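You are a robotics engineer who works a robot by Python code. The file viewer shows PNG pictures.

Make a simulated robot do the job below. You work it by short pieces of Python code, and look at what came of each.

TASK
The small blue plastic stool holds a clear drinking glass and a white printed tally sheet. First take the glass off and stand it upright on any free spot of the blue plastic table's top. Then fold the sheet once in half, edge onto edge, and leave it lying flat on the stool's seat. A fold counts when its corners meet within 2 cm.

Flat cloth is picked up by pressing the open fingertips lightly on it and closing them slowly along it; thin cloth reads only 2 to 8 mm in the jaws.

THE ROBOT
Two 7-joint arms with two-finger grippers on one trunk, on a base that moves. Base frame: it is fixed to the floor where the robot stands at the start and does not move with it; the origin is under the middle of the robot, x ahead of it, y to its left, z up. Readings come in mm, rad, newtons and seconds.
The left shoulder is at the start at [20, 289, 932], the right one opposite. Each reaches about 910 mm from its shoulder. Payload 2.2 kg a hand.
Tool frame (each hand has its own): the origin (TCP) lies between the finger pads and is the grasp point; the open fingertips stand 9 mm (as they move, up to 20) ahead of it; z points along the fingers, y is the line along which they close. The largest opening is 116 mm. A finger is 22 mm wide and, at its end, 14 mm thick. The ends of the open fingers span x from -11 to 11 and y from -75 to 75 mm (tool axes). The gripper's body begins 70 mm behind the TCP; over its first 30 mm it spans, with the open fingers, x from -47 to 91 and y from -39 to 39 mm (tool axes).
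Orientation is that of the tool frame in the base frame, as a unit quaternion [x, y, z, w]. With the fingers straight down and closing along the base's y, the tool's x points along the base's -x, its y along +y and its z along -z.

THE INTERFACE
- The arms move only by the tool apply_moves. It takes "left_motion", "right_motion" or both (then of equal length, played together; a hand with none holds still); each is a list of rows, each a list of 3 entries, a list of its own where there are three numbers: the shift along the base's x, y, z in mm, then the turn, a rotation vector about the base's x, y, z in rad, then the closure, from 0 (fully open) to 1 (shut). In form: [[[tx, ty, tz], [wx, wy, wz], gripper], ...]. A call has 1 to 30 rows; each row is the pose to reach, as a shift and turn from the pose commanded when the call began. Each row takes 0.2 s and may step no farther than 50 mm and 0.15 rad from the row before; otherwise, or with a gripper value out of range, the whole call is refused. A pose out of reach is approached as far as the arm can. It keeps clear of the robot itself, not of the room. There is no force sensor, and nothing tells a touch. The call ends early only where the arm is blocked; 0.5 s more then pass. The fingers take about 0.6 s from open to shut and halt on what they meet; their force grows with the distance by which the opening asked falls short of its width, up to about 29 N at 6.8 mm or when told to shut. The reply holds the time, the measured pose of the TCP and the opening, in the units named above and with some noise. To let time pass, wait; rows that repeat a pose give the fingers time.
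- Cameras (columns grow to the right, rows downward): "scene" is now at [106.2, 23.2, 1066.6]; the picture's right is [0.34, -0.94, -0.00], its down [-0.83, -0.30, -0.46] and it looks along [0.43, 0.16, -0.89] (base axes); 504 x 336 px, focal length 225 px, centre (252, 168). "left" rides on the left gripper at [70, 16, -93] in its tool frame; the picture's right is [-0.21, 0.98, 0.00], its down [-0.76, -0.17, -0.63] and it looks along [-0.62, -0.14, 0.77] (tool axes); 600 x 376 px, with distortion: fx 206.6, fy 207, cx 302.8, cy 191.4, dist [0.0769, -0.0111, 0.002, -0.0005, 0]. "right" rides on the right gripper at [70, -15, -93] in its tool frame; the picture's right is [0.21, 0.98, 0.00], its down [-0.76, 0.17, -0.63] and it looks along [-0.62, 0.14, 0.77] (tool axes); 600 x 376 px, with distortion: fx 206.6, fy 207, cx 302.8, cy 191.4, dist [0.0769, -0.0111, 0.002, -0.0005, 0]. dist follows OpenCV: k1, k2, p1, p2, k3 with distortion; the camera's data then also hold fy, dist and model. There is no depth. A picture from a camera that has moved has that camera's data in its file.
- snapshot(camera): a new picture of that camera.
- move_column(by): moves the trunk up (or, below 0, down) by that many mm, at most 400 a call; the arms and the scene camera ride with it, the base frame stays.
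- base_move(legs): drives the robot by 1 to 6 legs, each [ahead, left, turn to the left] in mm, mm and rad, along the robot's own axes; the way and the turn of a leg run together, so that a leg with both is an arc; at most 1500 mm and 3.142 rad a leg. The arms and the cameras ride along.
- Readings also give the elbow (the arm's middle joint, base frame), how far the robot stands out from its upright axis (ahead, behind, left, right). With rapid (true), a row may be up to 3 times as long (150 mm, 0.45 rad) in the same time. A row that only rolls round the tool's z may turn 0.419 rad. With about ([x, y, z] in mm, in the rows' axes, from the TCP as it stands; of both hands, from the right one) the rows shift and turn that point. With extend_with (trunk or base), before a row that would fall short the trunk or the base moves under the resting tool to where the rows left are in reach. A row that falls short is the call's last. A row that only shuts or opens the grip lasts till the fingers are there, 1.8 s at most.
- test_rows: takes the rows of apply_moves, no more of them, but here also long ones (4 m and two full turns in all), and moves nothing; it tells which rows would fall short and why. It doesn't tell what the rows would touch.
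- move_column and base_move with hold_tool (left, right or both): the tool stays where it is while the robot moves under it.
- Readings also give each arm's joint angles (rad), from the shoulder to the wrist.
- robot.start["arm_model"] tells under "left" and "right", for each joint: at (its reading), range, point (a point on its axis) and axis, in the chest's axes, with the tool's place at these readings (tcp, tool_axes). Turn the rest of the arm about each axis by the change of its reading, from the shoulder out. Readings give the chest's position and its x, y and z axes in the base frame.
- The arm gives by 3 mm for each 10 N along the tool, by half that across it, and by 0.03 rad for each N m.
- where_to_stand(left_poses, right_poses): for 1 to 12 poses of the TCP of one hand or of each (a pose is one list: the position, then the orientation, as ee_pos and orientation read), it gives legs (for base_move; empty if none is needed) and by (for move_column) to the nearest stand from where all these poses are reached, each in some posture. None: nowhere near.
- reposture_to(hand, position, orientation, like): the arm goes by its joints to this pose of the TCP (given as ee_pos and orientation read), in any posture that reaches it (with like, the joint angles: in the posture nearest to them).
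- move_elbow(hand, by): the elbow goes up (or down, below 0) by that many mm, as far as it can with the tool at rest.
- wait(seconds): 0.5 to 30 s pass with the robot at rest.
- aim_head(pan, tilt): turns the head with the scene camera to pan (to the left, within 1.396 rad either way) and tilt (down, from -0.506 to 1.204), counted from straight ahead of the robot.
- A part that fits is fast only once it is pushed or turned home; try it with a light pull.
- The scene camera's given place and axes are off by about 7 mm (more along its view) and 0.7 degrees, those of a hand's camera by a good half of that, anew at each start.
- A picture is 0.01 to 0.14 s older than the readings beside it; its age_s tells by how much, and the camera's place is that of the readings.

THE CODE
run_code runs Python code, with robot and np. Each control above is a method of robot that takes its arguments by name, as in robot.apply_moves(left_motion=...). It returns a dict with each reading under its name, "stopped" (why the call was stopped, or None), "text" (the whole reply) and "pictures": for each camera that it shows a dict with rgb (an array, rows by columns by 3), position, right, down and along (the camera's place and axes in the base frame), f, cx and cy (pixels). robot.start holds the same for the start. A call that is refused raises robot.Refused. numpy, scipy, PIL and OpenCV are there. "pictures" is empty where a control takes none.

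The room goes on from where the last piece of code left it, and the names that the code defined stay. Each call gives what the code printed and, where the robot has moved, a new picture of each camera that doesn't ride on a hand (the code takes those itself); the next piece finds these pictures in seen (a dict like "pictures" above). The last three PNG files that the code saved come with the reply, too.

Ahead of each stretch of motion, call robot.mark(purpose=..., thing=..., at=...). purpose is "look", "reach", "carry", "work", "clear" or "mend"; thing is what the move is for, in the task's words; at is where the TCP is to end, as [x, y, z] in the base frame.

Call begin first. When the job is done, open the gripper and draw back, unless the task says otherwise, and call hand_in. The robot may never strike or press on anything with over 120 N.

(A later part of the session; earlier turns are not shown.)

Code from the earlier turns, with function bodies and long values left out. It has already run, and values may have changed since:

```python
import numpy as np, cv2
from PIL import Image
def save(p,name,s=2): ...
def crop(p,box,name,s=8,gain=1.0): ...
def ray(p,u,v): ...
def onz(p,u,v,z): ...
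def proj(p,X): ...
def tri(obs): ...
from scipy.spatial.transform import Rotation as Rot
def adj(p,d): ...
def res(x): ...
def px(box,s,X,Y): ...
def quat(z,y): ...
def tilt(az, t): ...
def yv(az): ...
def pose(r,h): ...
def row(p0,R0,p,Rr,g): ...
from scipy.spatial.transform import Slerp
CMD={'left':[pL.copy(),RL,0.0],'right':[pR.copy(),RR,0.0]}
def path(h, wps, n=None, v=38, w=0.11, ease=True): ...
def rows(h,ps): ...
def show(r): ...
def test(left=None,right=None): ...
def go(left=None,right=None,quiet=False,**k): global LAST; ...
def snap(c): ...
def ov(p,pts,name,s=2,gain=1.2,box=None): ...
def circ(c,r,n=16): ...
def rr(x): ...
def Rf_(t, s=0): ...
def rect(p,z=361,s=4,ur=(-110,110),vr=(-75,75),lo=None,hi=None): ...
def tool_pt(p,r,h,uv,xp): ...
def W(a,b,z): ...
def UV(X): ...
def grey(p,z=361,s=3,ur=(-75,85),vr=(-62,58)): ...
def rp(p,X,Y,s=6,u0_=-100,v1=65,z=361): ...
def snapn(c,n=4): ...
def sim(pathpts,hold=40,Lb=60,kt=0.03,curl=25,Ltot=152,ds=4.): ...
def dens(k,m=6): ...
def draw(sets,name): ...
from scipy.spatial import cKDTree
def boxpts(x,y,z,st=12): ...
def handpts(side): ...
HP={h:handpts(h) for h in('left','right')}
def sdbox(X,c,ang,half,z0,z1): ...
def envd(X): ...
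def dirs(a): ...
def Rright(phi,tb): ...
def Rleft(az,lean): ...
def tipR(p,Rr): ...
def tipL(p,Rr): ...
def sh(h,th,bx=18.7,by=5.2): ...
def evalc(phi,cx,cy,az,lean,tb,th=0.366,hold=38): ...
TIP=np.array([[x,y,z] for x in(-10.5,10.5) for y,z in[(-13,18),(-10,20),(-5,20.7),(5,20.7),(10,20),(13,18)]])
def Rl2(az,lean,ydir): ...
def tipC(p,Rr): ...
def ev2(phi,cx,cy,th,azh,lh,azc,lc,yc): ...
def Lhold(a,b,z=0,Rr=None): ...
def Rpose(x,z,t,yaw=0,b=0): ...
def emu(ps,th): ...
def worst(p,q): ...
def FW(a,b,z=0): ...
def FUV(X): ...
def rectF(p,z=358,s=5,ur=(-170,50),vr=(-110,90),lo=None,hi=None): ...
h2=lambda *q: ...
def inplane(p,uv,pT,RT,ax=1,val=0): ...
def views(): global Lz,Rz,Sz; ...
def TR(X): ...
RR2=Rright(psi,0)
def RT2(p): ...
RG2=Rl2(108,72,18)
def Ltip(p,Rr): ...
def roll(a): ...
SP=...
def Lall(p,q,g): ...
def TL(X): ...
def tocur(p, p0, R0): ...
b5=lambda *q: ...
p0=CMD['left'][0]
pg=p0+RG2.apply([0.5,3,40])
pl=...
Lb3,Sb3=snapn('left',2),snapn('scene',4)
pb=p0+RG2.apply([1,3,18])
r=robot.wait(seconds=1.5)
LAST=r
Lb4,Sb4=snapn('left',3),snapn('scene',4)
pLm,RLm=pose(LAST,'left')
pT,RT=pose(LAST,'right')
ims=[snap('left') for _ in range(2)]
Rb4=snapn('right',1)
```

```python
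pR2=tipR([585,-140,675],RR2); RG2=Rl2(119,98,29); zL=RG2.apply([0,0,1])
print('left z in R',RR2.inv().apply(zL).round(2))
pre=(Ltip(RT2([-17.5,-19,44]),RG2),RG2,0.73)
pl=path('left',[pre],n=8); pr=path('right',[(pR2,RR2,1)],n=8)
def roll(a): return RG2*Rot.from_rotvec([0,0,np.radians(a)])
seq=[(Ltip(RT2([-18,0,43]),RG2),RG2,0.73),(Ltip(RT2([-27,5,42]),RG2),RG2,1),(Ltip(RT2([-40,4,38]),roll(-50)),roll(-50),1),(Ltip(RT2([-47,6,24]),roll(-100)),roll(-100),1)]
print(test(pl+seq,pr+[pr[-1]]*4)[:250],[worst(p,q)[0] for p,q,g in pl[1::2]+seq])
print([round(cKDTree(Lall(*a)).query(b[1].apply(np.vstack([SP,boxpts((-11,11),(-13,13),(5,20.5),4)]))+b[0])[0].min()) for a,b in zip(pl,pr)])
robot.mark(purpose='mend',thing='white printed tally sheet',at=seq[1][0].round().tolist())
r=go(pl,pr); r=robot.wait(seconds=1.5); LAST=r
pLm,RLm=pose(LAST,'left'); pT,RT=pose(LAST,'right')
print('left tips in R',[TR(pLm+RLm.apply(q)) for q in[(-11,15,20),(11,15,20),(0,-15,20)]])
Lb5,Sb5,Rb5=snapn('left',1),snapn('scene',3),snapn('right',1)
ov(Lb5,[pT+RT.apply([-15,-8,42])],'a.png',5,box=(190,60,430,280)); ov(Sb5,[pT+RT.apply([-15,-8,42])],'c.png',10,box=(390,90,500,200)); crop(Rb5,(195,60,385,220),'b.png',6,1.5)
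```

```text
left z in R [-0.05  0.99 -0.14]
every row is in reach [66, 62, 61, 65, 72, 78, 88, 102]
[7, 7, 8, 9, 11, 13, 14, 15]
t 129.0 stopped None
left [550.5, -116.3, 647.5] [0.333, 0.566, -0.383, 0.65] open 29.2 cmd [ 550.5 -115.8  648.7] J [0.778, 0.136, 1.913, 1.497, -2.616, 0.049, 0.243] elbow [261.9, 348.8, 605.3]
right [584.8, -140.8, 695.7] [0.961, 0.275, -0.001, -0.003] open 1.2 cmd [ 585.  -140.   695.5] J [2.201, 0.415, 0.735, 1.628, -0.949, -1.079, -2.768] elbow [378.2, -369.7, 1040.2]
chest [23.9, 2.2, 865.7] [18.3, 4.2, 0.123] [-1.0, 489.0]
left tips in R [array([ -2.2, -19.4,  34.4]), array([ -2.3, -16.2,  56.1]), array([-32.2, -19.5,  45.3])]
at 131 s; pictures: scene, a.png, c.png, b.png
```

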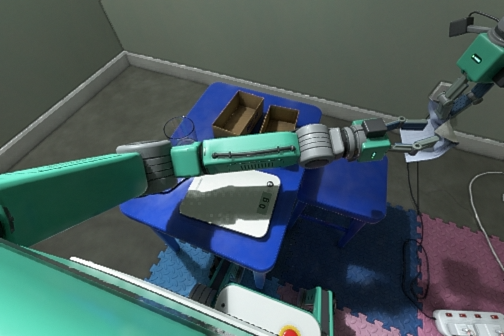

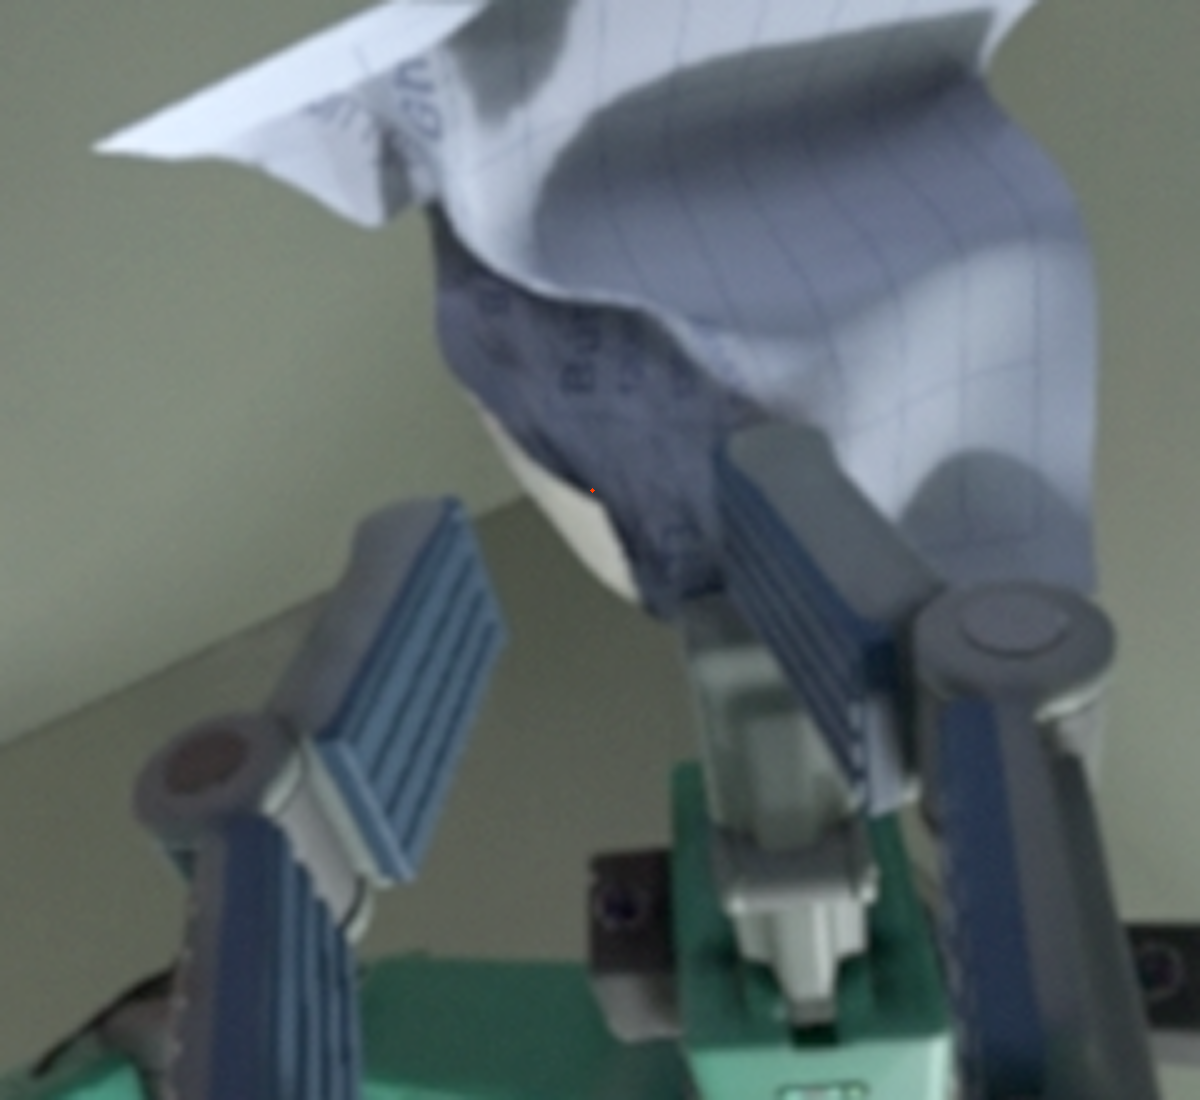

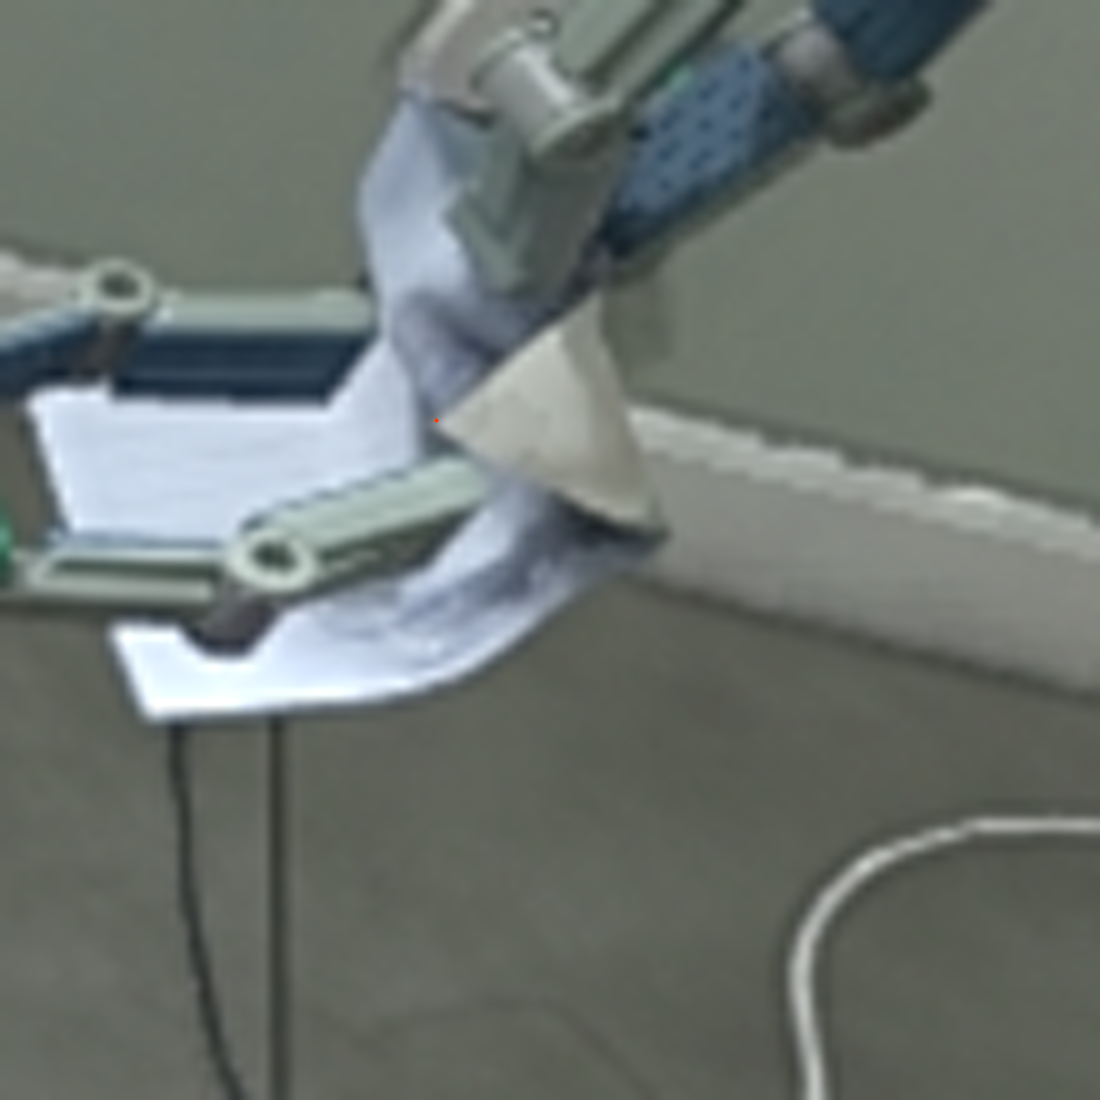

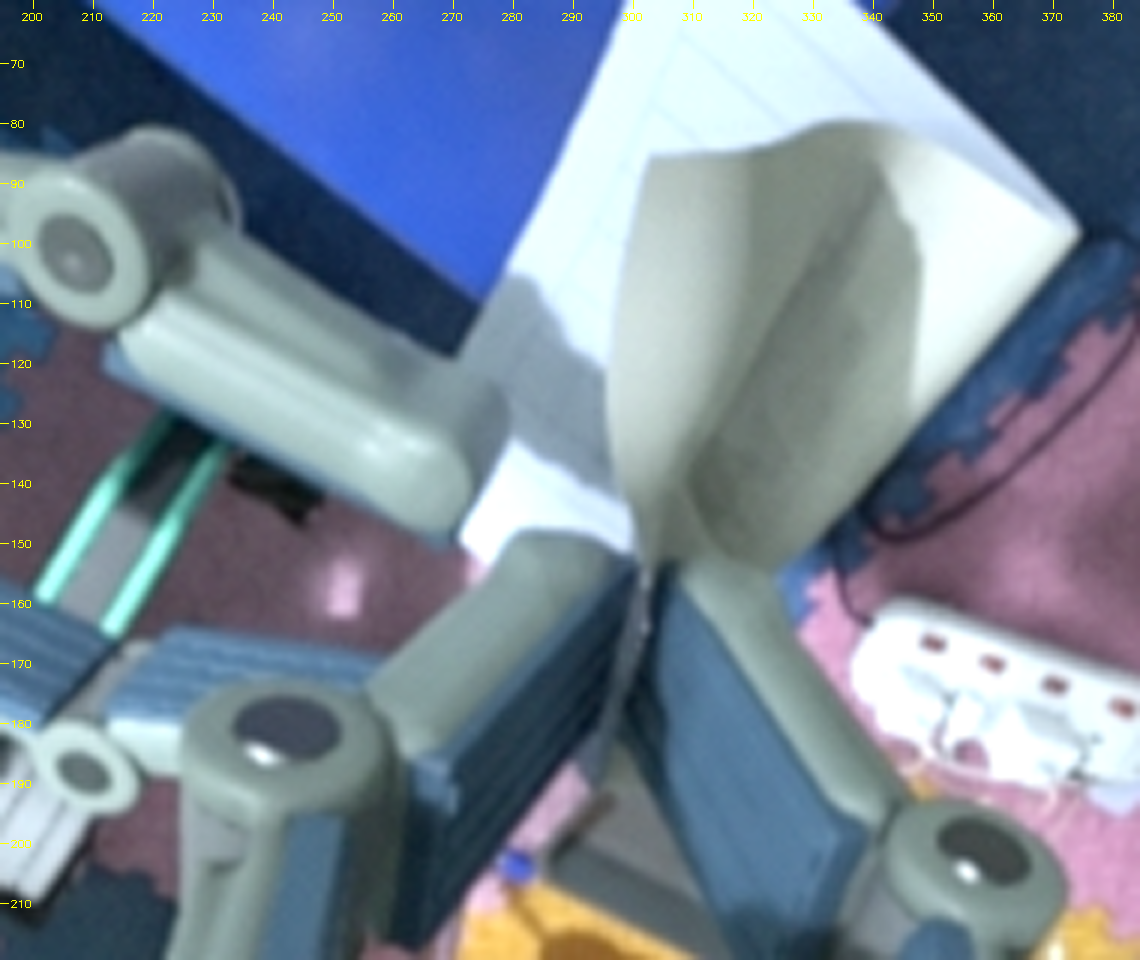

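```python
r=robot.move_elbow(hand='left',by=130); LAST=r; print(r['left_elbow'],r['left_joint angles'])
pLm,RLm=pose(LAST,'left'); pT,RT=pose(LAST,'right')
cur=TR(pLm+RLm.apply([0,0,20])); print('tip centre in R',cur)
base=CMD['left'][0].copy()
def Lto(t,Rr=None,g=1.0):
    Rr=RG2 if Rr is None else Rr
    return (base+RG2.apply([0,0,20])+RR2.apply(np.array(t)-cur)-Rr.apply([0,0,20]),Rr,g)
pl=[Lto([-17.5,-13,44],g=.73),Lto([-17.5,-5,43.5],g=.73),Lto([-18,-0.5,43],g=.73),Lto([-21,0.5,43],g=.76),Lto([-24,2,43],g=.80),Lto([-27,4,43],g=.85),Lto([-28,5,42.5],g=.89)]
r=go(pl)
pLm,RLm=pose(LAST,'left'); print('tip centre in R',TR(pLm+RLm.apply([0,0,20])))
Lb6,Sb6=snapn('left',1),snapn('scene',3)
ov(Lb6,[],'a.png',5,box=(190,60,430,280)); ov(Sb6,[],'c.png',12,box=(400,90,490,180))
```

```text
[336.1, 361.4, 727.2] [1.22, 0.155, 1.325, 1.496, -1.395, 0.511, -0.496]
tip centre in R [-19.2 -18.3  45.2]
t 138.4 stopped None
left [555.6, -141.4, 652.3] [0.331, 0.564, -0.383, 0.652] open 11.6 cmd [ 555.4 -140.3  651.4] J [1.223, 0.089, 1.33, 1.433, -1.379, 0.51, -0.497] elbow [340.6, 339.3, 724.2]
right [584.8, -140.9, 695.3] [0.961, 0.275, -0.002, -0.002] open 1.2 cmd [ 585.  -140.   695.5] J [2.201, 0.415, 0.735, 1.63, -0.949, -1.077, -2.766] elbow [378.2, -369.7, 1040.2]
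chest [24.2, 2.0, 865.9] [18.3, 4.2, 0.123] [0.0, 490.0]
tip centre in R [-26.2   5.1  40. ]
at 139 s; pictures: scene, a.png, c.png
```

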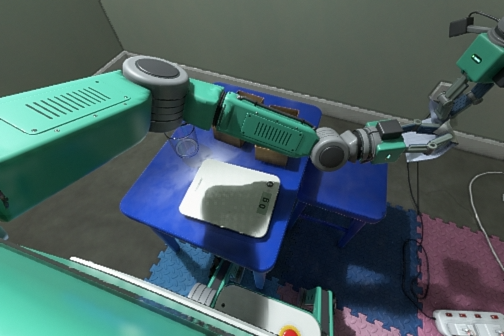

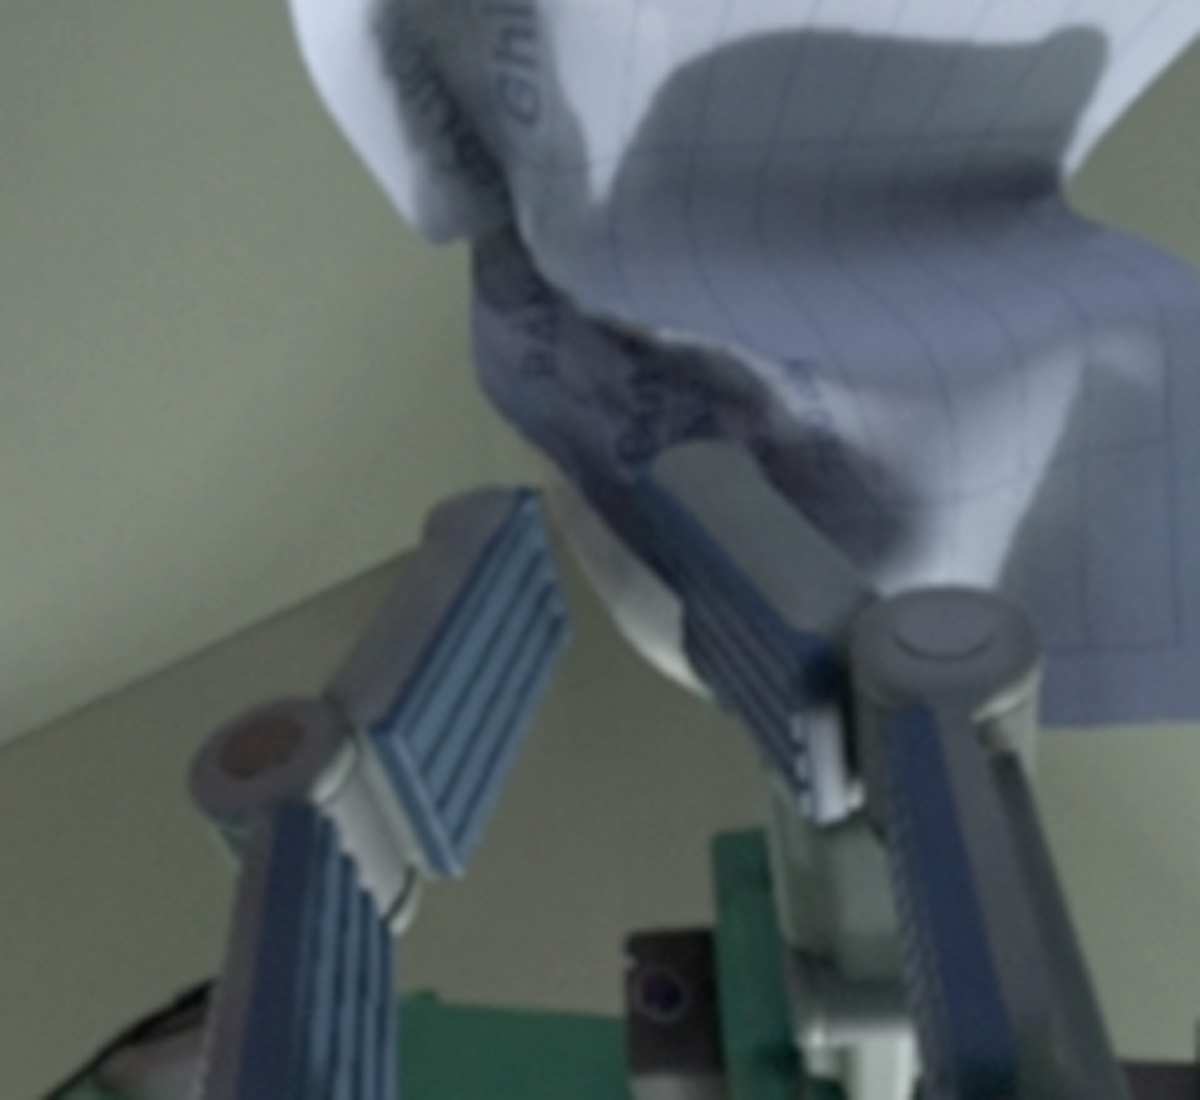

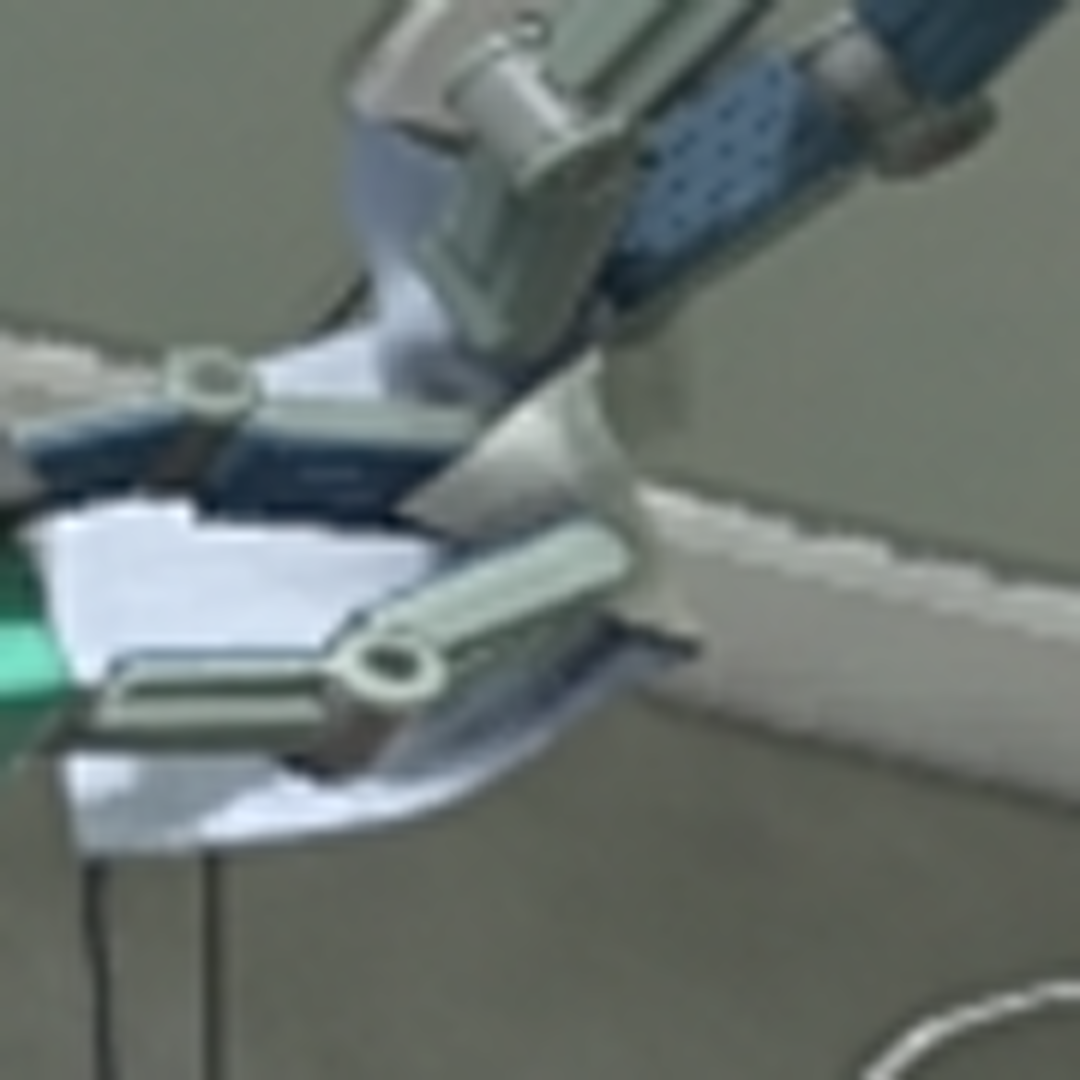

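```python
pc=CMD['left'][0]+RR2.apply([1.5,0,0])
r=go([(pc,RG2,0.95),(pc,RG2,1.0),(pc,RG2,1.0)])
pLm,RLm=pose(LAST,'left'); pT,RT=pose(LAST,'right'); print('tip centre in R',TR(pLm+RLm.apply([0,0,20])))
Lb7,Sb7,Rb7=snapn('left',2),snapn('scene',4),snapn('right',2)
crop(Lb7,(260,110,380,240),'a.png',9,1.6); crop(Sb7,(415,105,475,165),'c.png',16,1.2); crop(Rb7,(215,90,385,230),'b.png',7,1.5)
```

```text
t 142.9 stopped None
left [556.1, -142.2, 652.3] [0.332, 0.566, -0.383, 0.651] open 0.8 cmd [ 556.6 -139.5  651.4] J [1.225, 0.087, 1.33, 1.428, -1.381, 0.506, -0.49] elbow [341.6, 336.5, 724.9]
right [584.5, -138.6, 695.7] [0.961, 0.275, -0.002, -0.002] open 1.2 cmd [ 585.  -140.   695.5] J [2.201, 0.415, 0.735, 1.63, -0.949, -1.077, -2.766] elbow [378.2, -369.7, 1040.2]
chest [24.2, 2.0, 865.9] [18.3, 4.2, 0.123] [0.0, 490.0]
tip centre in R [-26.9   8.   40.6]
at 144 s; pictures: scene, a.png, c.png, b.png
```

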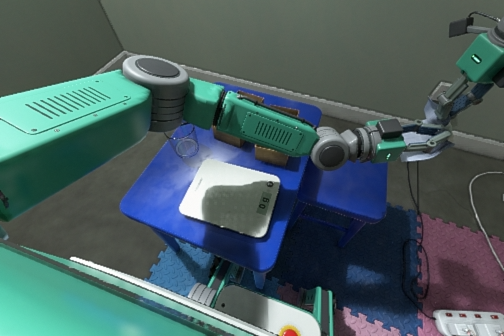

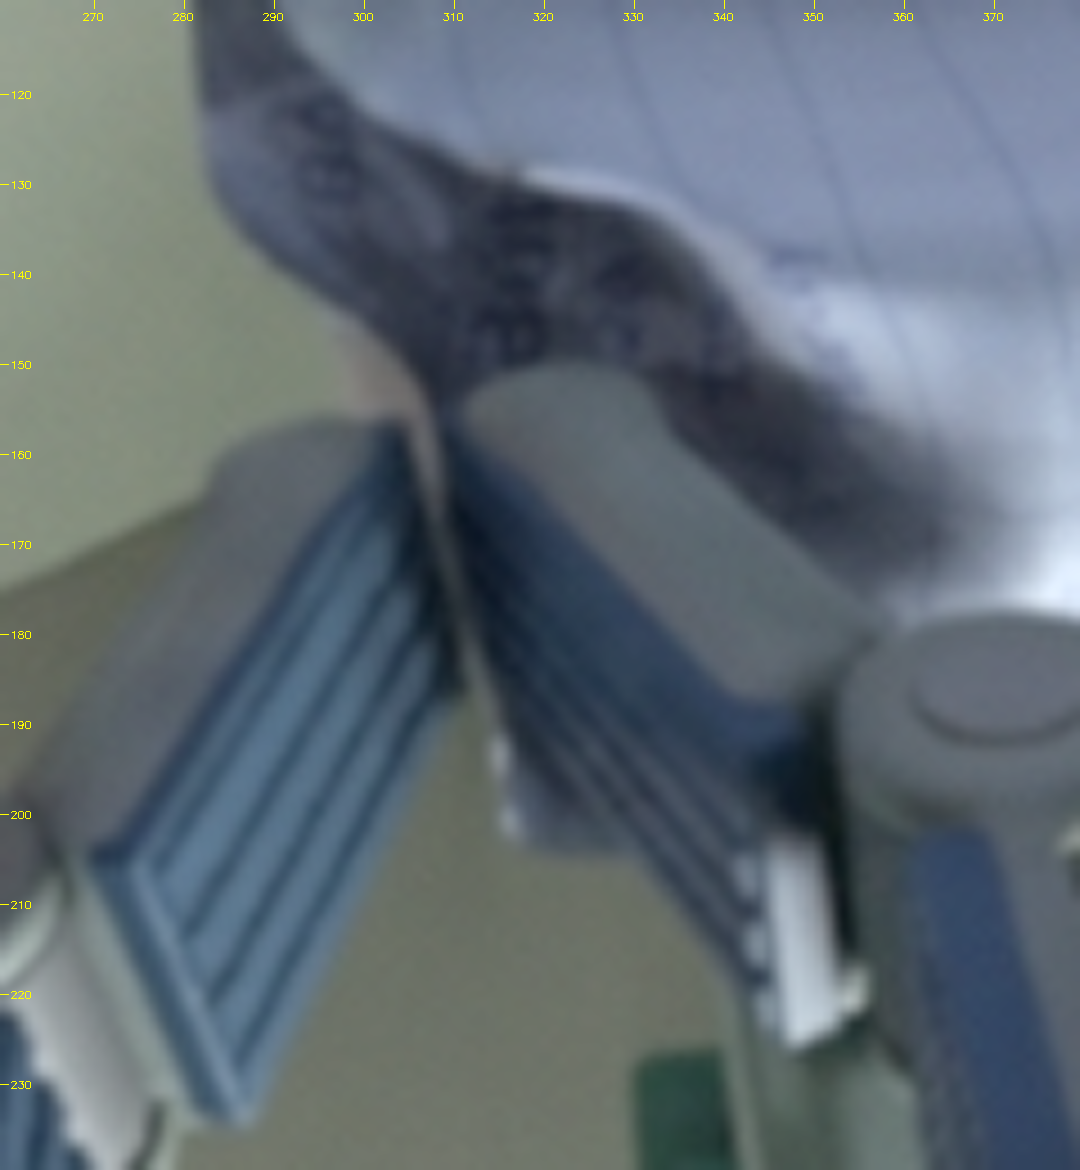

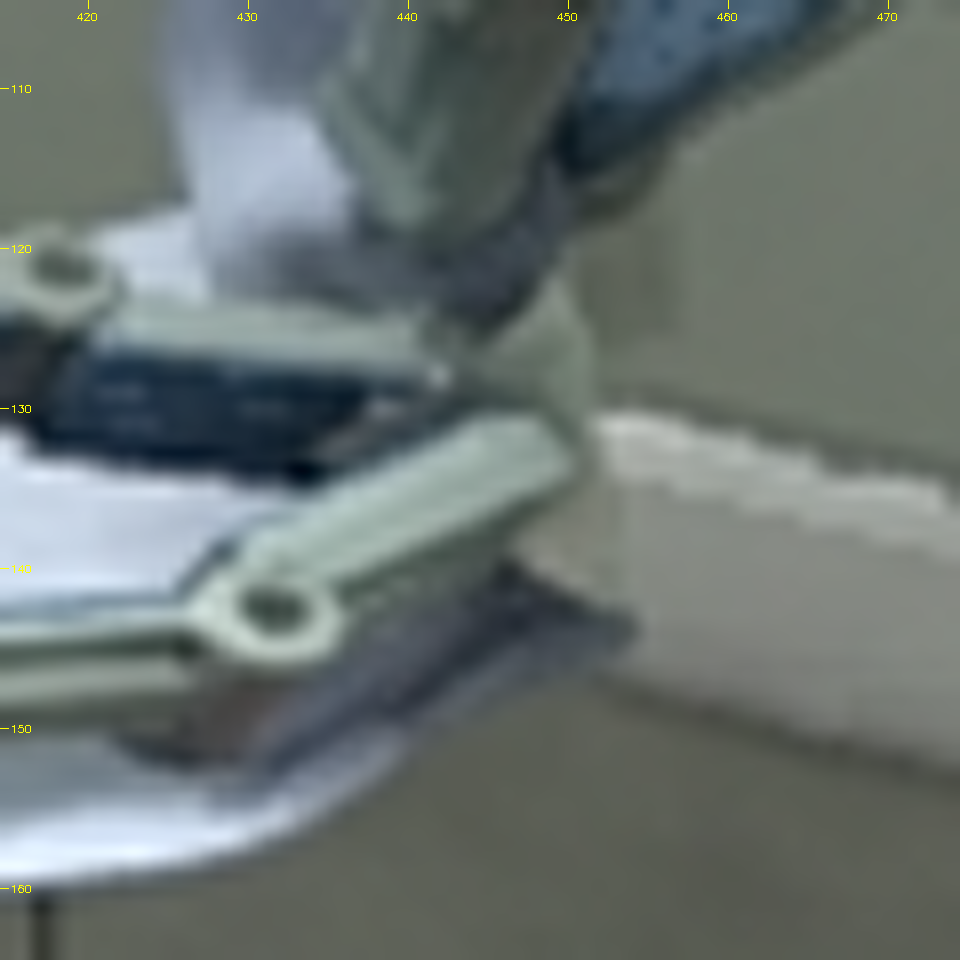

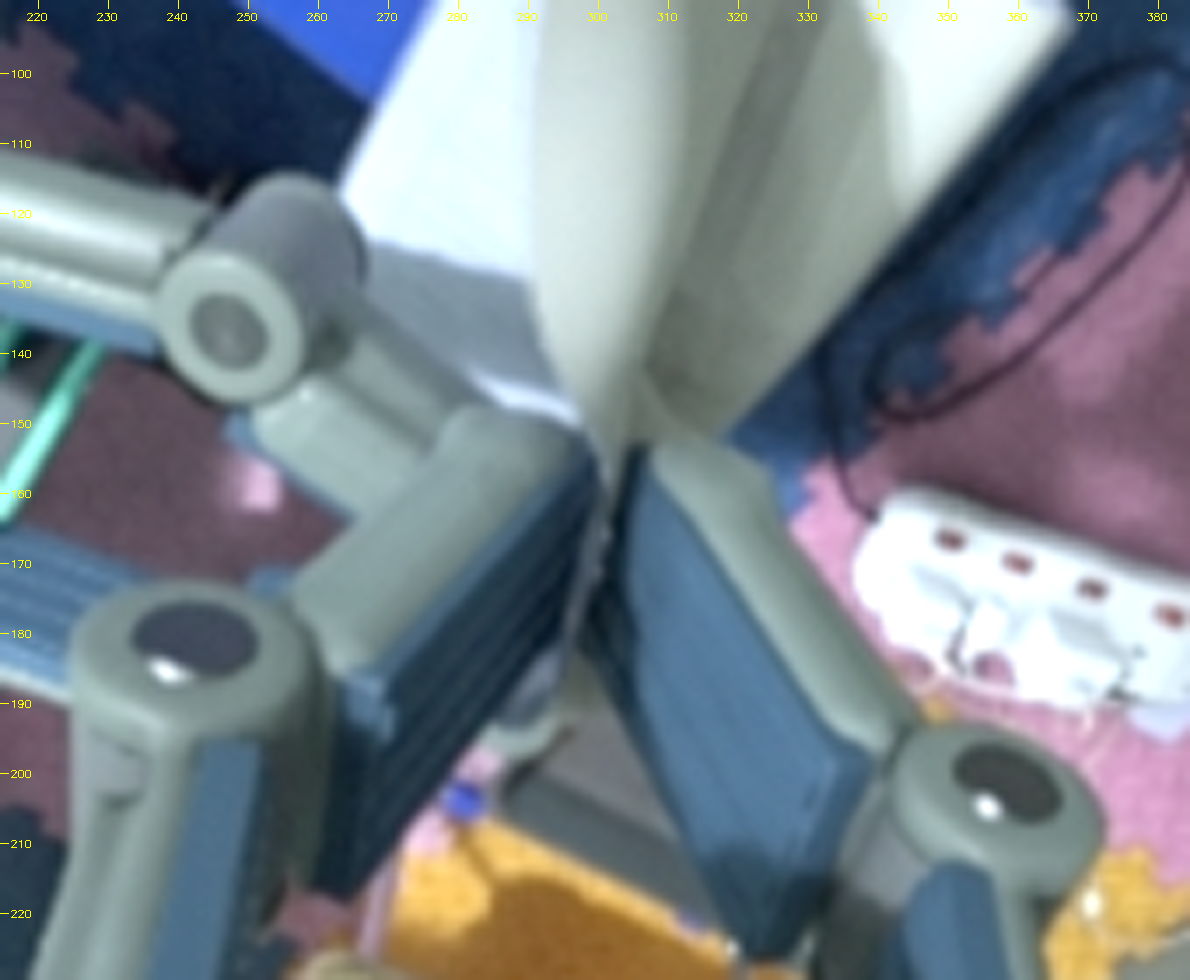

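```python
for i in range(2):
    r=robot.snapshot(camera='right'); print({k:r.get(k) for k in('left_ee_pos','right_ee_pos','left_opening','right_opening')})
print('corner in L',tool_pt(Lb7,LAST,'left',(316,201),0), inplane(Lb7,(316,201),pLm,RLm,1,1.0))
X,e=tri([(Lb7,316,195),(Sb7,433,134)]); print('C',TL(X),TR(X),e)
X,e=tri([(Lb7,317,203),(Sb7,442,128)]); print('edge',TL(X),TR(X),e)
print('left edge at tips',inplane(Lb7,(307,155),pLm,RLm,1,0.0), 'right cam sees',[ (q,proj(Rb7,pLm+RLm.apply(q)).round()) for q in[(-11,0,20),(-11,13,20),(-11,-13,20)]])
```

```text
{'left_ee_pos': None, 'right_ee_pos': None, 'left_opening': None, 'right_opening': None}
{'left_ee_pos': None, 'right_ee_pos': None, 'left_opening': None, 'right_opening': None}
corner in L [  0.    7.1 -14.9] [-48.8   1.   39.6]
C [-5.7  4.  -1.5] [-21.8 -13.8  38.1] [2.9, 2.9]
edge [-20.7   3.4   7.4] [-22.7  -7.2  22. ] [1.8, 1.8]
left edge at tips [-17.3   0.   64.6] right cam sees [((-11, 0, 20), array([302., 188.])), ((-11, 13, 20), array([306., 174.])), ((-11, -13, 20), array([297., 200.]))]
at 145 s; pictures: none, as the robot has not moved
```

```python
zR=np.array([0.30,0.63,0.72]); zR/=np.linalg.norm(zR); xR=np.array([-0.95,0.28,0.14]); xR-=zR*(xR@zR); xR/=np.linalg.norm(xR)
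Rrel=Rot.from_matrix(np.c_[xR,np.cross(zR,xR),zR]); print(Rrel.as_matrix().round(2))
BL=np.array([-11,0,20.]); Bfin=np.array([-31,5.5,21.])
B0=RR2.inv().apply(CMD['left'][0]+RG2.apply(BL)-pR2); print('B0',B0.round(1))
RF=RR2*Rrel; sl=Slerp([0,1],Rot.concatenate([RG2,RF])); print('turn',(RF*RG2.inv()).magnitude())
n=19; ts=np.arange(1,n+1)/n; ts=0.6*ts+0.4*(0.5-0.5*np.cos(np.pi*ts))
pl=[(RT2(B0+(Bfin-B0)*t)-sl(t).apply(BL),sl(t),1.0) for t in ts]
print(test(pl)[:200])
XR=cKDTree(RR2.apply(np.vstack([HP['right'],boxpts((-11,11),(-13,13),(5,20.5),4),boxpts((-11,11),(-26,26),(-15,5),5)]))+pR2)
print([round(XR.query(Lall(*a))[0].min()) for a in pl],[worst(p,q)[0] for p,q,g in pl[::4]])
```

```text
[[-0.95 -0.11  0.3 ]
 [ 0.28 -0.72  0.63]
 [ 0.15  0.68  0.72]]
B0 [-24.7   2.8  30.4]
turn 1.7999265337300392
every row is in reach
[11, 11, 11, 12, 12, 13, 14, 14, 15, 16, 17, 18, 18, 19, 17, 12, 9, 6, 4] [84, 134, 197, 264, 279]
at 145 s; pictures: scene
```

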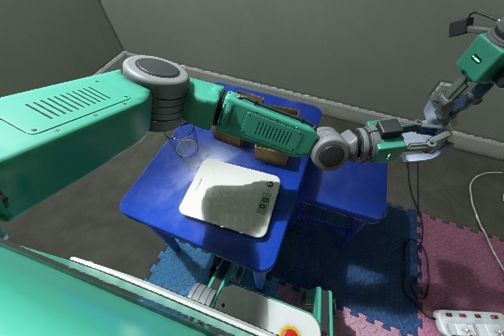

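```python
HRall=np.vstack([HP['right'],boxpts((-11,11),(-13,13),(5,20.5),4),boxpts((-11,11),(-26,26),(-15,5),5)]); TRr=cKDTree(HRall)
def rel(lean,off,tl):
    l,o=np.radians([lean,off]); z=np.array([np.sin(l)*np.sin(o),np.sin(l)*np.cos(o),np.cos(l)]); x=np.array([-np.cos(o),np.sin(o),0.])
    return Rot.from_matrix(np.c_[x,np.cross(z,x),z])*Rot.from_rotvec([0,0,np.radians(tl)])
for lean,off in[(44,25),(50,25),(55,25),(60,25),(50,35),(55,35)]:
    q=rel(lean,off,8); X=Lall(Bfin-q.apply(BL),q,1.0); d,i=TRr.query(X); j=d.argmin()
    print(lean,off,round(d[j]),X[j].round(),HRall[i[j]].round(),'x_L',q.apply([1,0,0]).round(2),'lowest',X[X[:,2].argmax()].round(),'tip low',(Bfin+q.apply(TIP-BL))[:,2].max().round(1))
```

```text
44 25 1 [-33. -38. -81.] [-33. -39. -82.] x_L [-0.94  0.33  0.1 ] lowest [-54.   3.  30.] tip low 30.6
50 25 2 [-34. -40. -69.] [-33. -39. -70.] x_L [-0.94  0.34  0.11] lowest [-71. -36.  32.] tip low 31.9
55 25 10 [-37. -47. -65.] [-33. -39. -70.] x_L [-0.93  0.35  0.11] lowest [-71. -35.  36.] tip low 32.8
60 25 19 [-40. -53. -60.] [-33. -39. -70.] x_L [-0.93  0.36  0.12] lowest [-70. -33.  41.] tip low 33.7
50 35 9 [-42. -38. -69.] [-33. -39. -70.] x_L [-0.86  0.49  0.11] lowest [-78. -28.  32.] tip low 31.9
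55 35 15 [-46. -45. -65.] [-33. -39. -70.] x_L [-0.86  0.5   0.11] lowest [-77. -27.  36.] tip low 32.8
at 145 s; pictures: none, as the robot has not moved
```

```python
Rrel=rel(60,28,6); Bfin=np.array([-31,7,18.5])
RF=RR2*Rrel; sl=Slerp([0,1],Rot.concatenate([RG2,RF]))
n=16; ts=np.arange(1,n+1)/n; ts=0.6*ts+0.4*(0.5-0.5*np.cos(np.pi*ts))
pl=[(RT2(B0+(Bfin-B0)*t)-sl(t).apply(BL),sl(t),1.0) for t in ts]
print(test(pl)[:200],[round(XR.query(Lall(*a))[0].min()) for a in pl])
robot.mark(purpose='mend',thing='white printed tally sheet',at=pl[-1][0].round().tolist())
r=go(pl)
pLm,RLm=pose(LAST,'left'); pT,RT=pose(LAST,'right'); print('B in R',TR(pLm+RLm.apply(BL)))
Lc1,Sc1,Rc1=snapn('left',1),snapn('scene',3),snapn('right',1)
crop(Lc1,(170,20,440,260),'a.png',5,1.4); crop(Sc1,(395,85,495,185),'c.png',10,1.2); crop(Rc1,(195,0,425,240),'b.png',5,1.4)
```

```text
every row is in reach [11, 11, 12, 12, 13, 14, 14, 15, 16, 18, 19, 19, 20, 20, 20, 18]
t 148.6 stopped None
left [539.3, -163.8, 686.4] [-0.394, 0.772, -0.416, 0.275] open 0.8 cmd [ 541.5 -162.9  686. ] J [1.14, -0.141, 1.763, 1.607, 0.25, 1.239, -0.632] elbow [336.9, 254.0, 713.4]
right [585.4, -140.9, 695.3] [0.961, 0.275, -0.002, -0.002] open 1.2 cmd [ 585.  -140.   695.5] J [2.197, 0.412, 0.735, 1.628, -0.951, -1.077, -2.766] elbow [381.2, -367.3, 1036.6]
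chest [23.0, 1.8, 865.6] [18.3, 4.2, 0.123] [0.0, 490.0]
B in R [-33.    5.6  18. ]
at 150 s; pictures: scene, a.png, c.png, b.png
```

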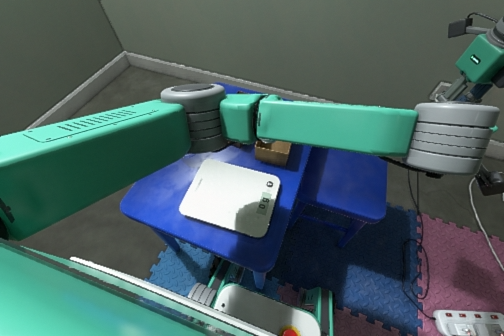

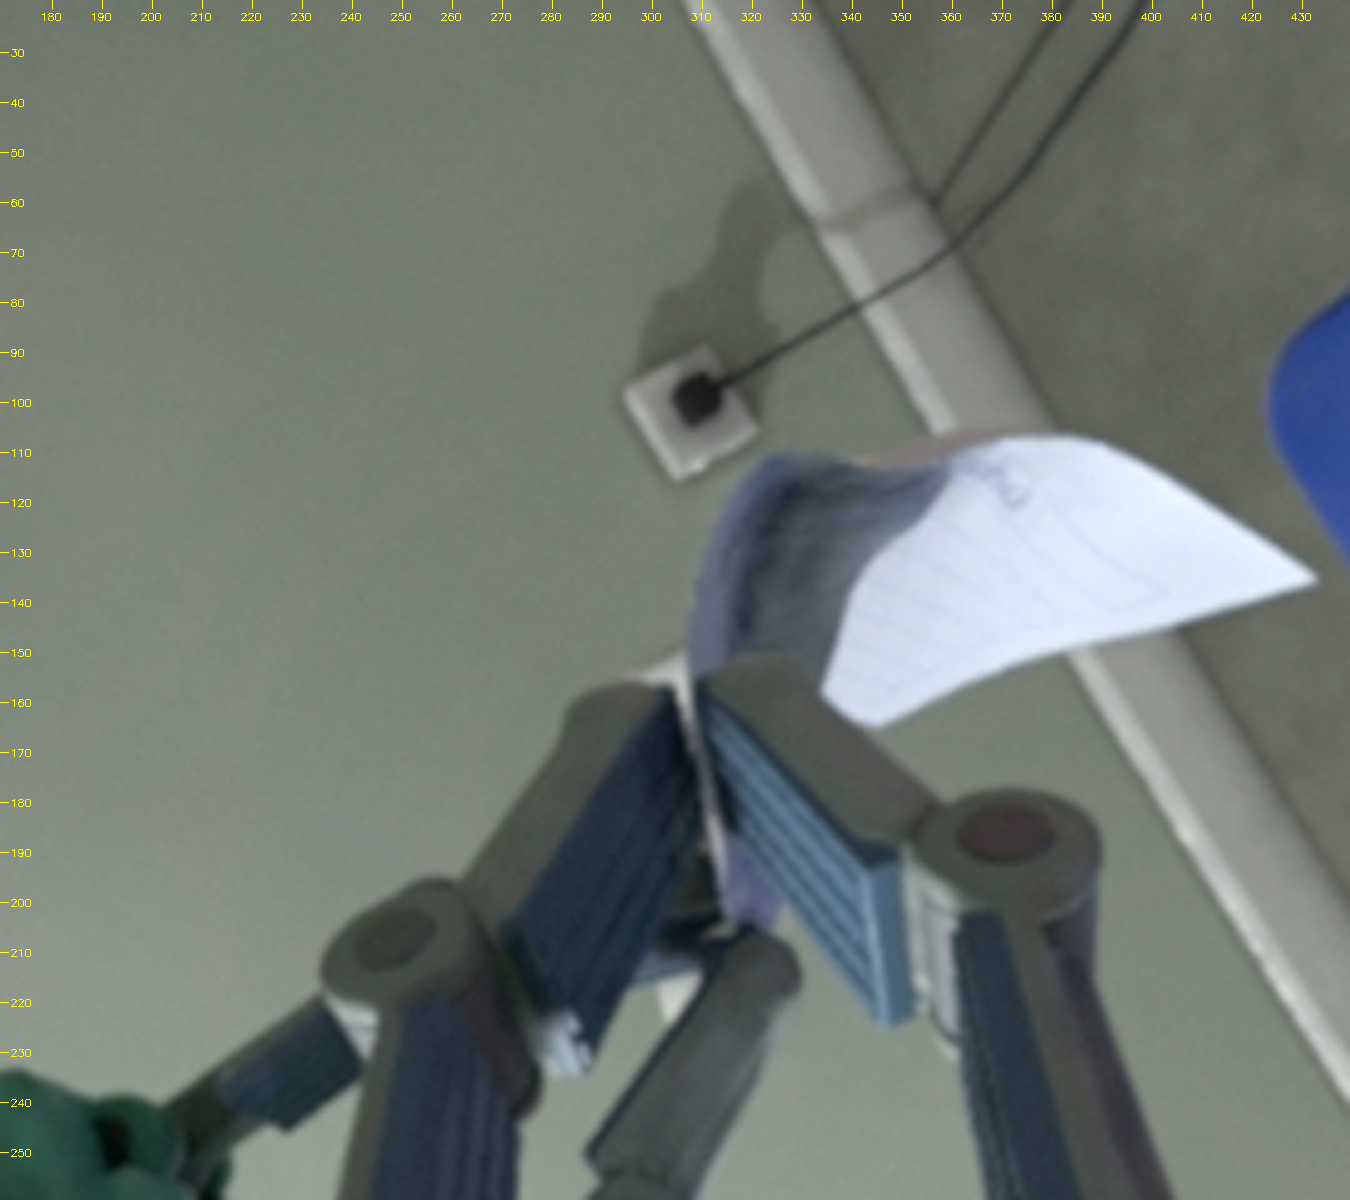

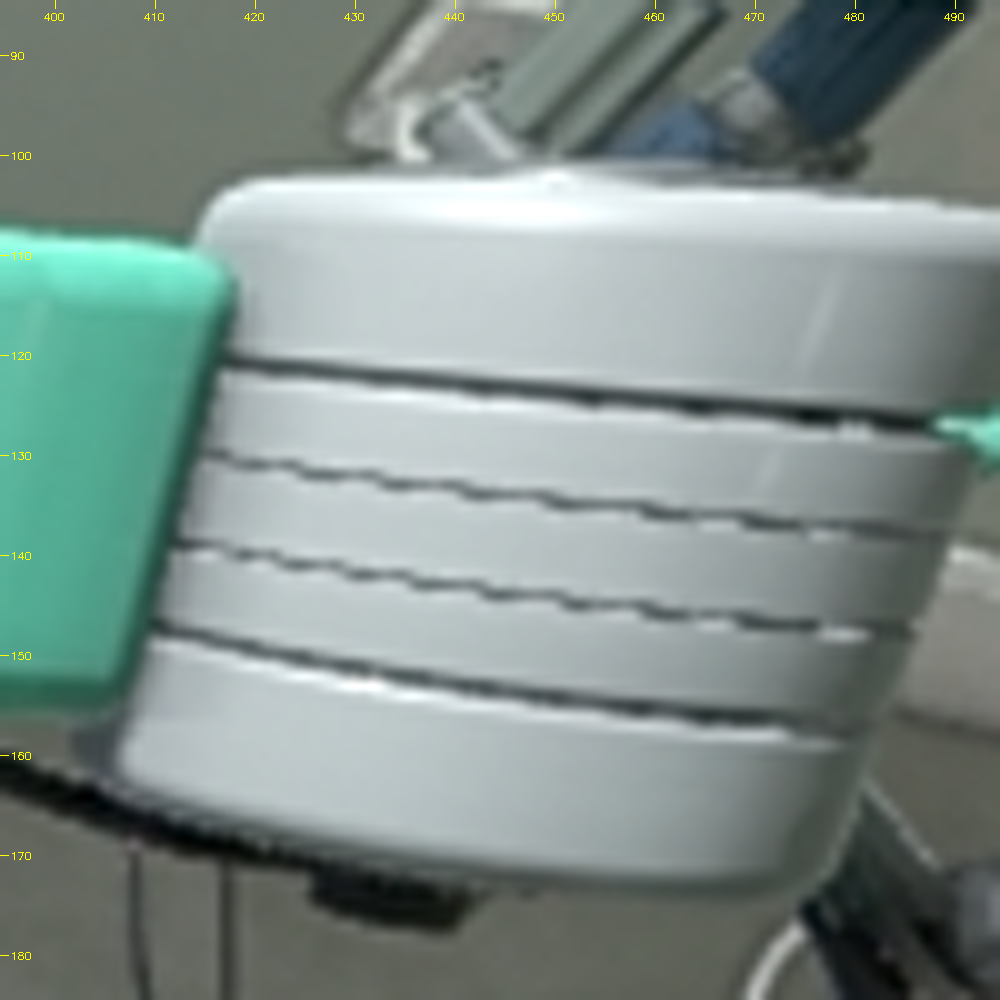

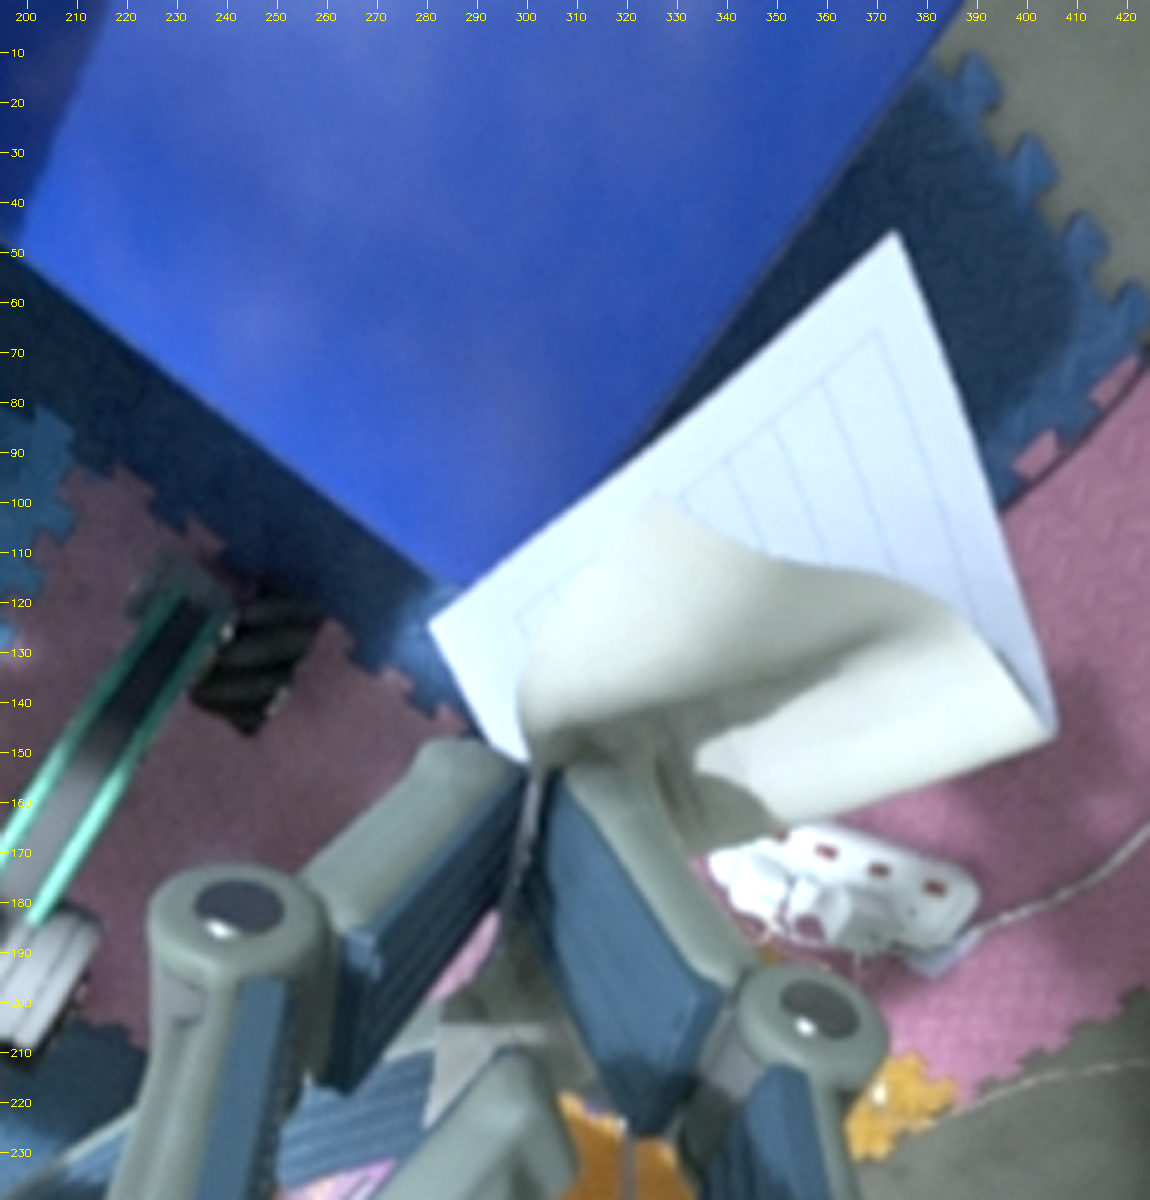

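```python
for k in range(2):
    Lc1,Rc1=snap('left'),snap('right')
    crop(Lc1,(270,70,460,240),'a%d.png'%k,5,1.2); crop(Rc1,(250,20,440,190),'b%d.png'%k,5,1.0)
Image.fromarray(np.vstack([np.hstack([np.array(Image.open('a%d.png'%k)),np.array(Image.open('b%d.png'%k))]) for k in range(2)])).save('c.png')
import os
for k in range(2): os.remove('a%d.png'%k); os.remove('b%d.png'%k)
for n,a,b in [('fl',(434,135),(281,125)),('fr',(345,165),(374,46)),('Cr',(303,224),(326,99))]:
    X,e=tri([(Lc1,*a),(Rc1,*b)]); print(n,'tool',TR(X),e)
```

```text
fl tool [-19.7 -16.5 125. ] [3.2, 3.2]
fr tool [64.5 41.5 97.2] [1.9, 1.9]
Cr tool [44.5  3.3  8.5] [2.1, 2.1]
at 154 s; pictures: c.png
```

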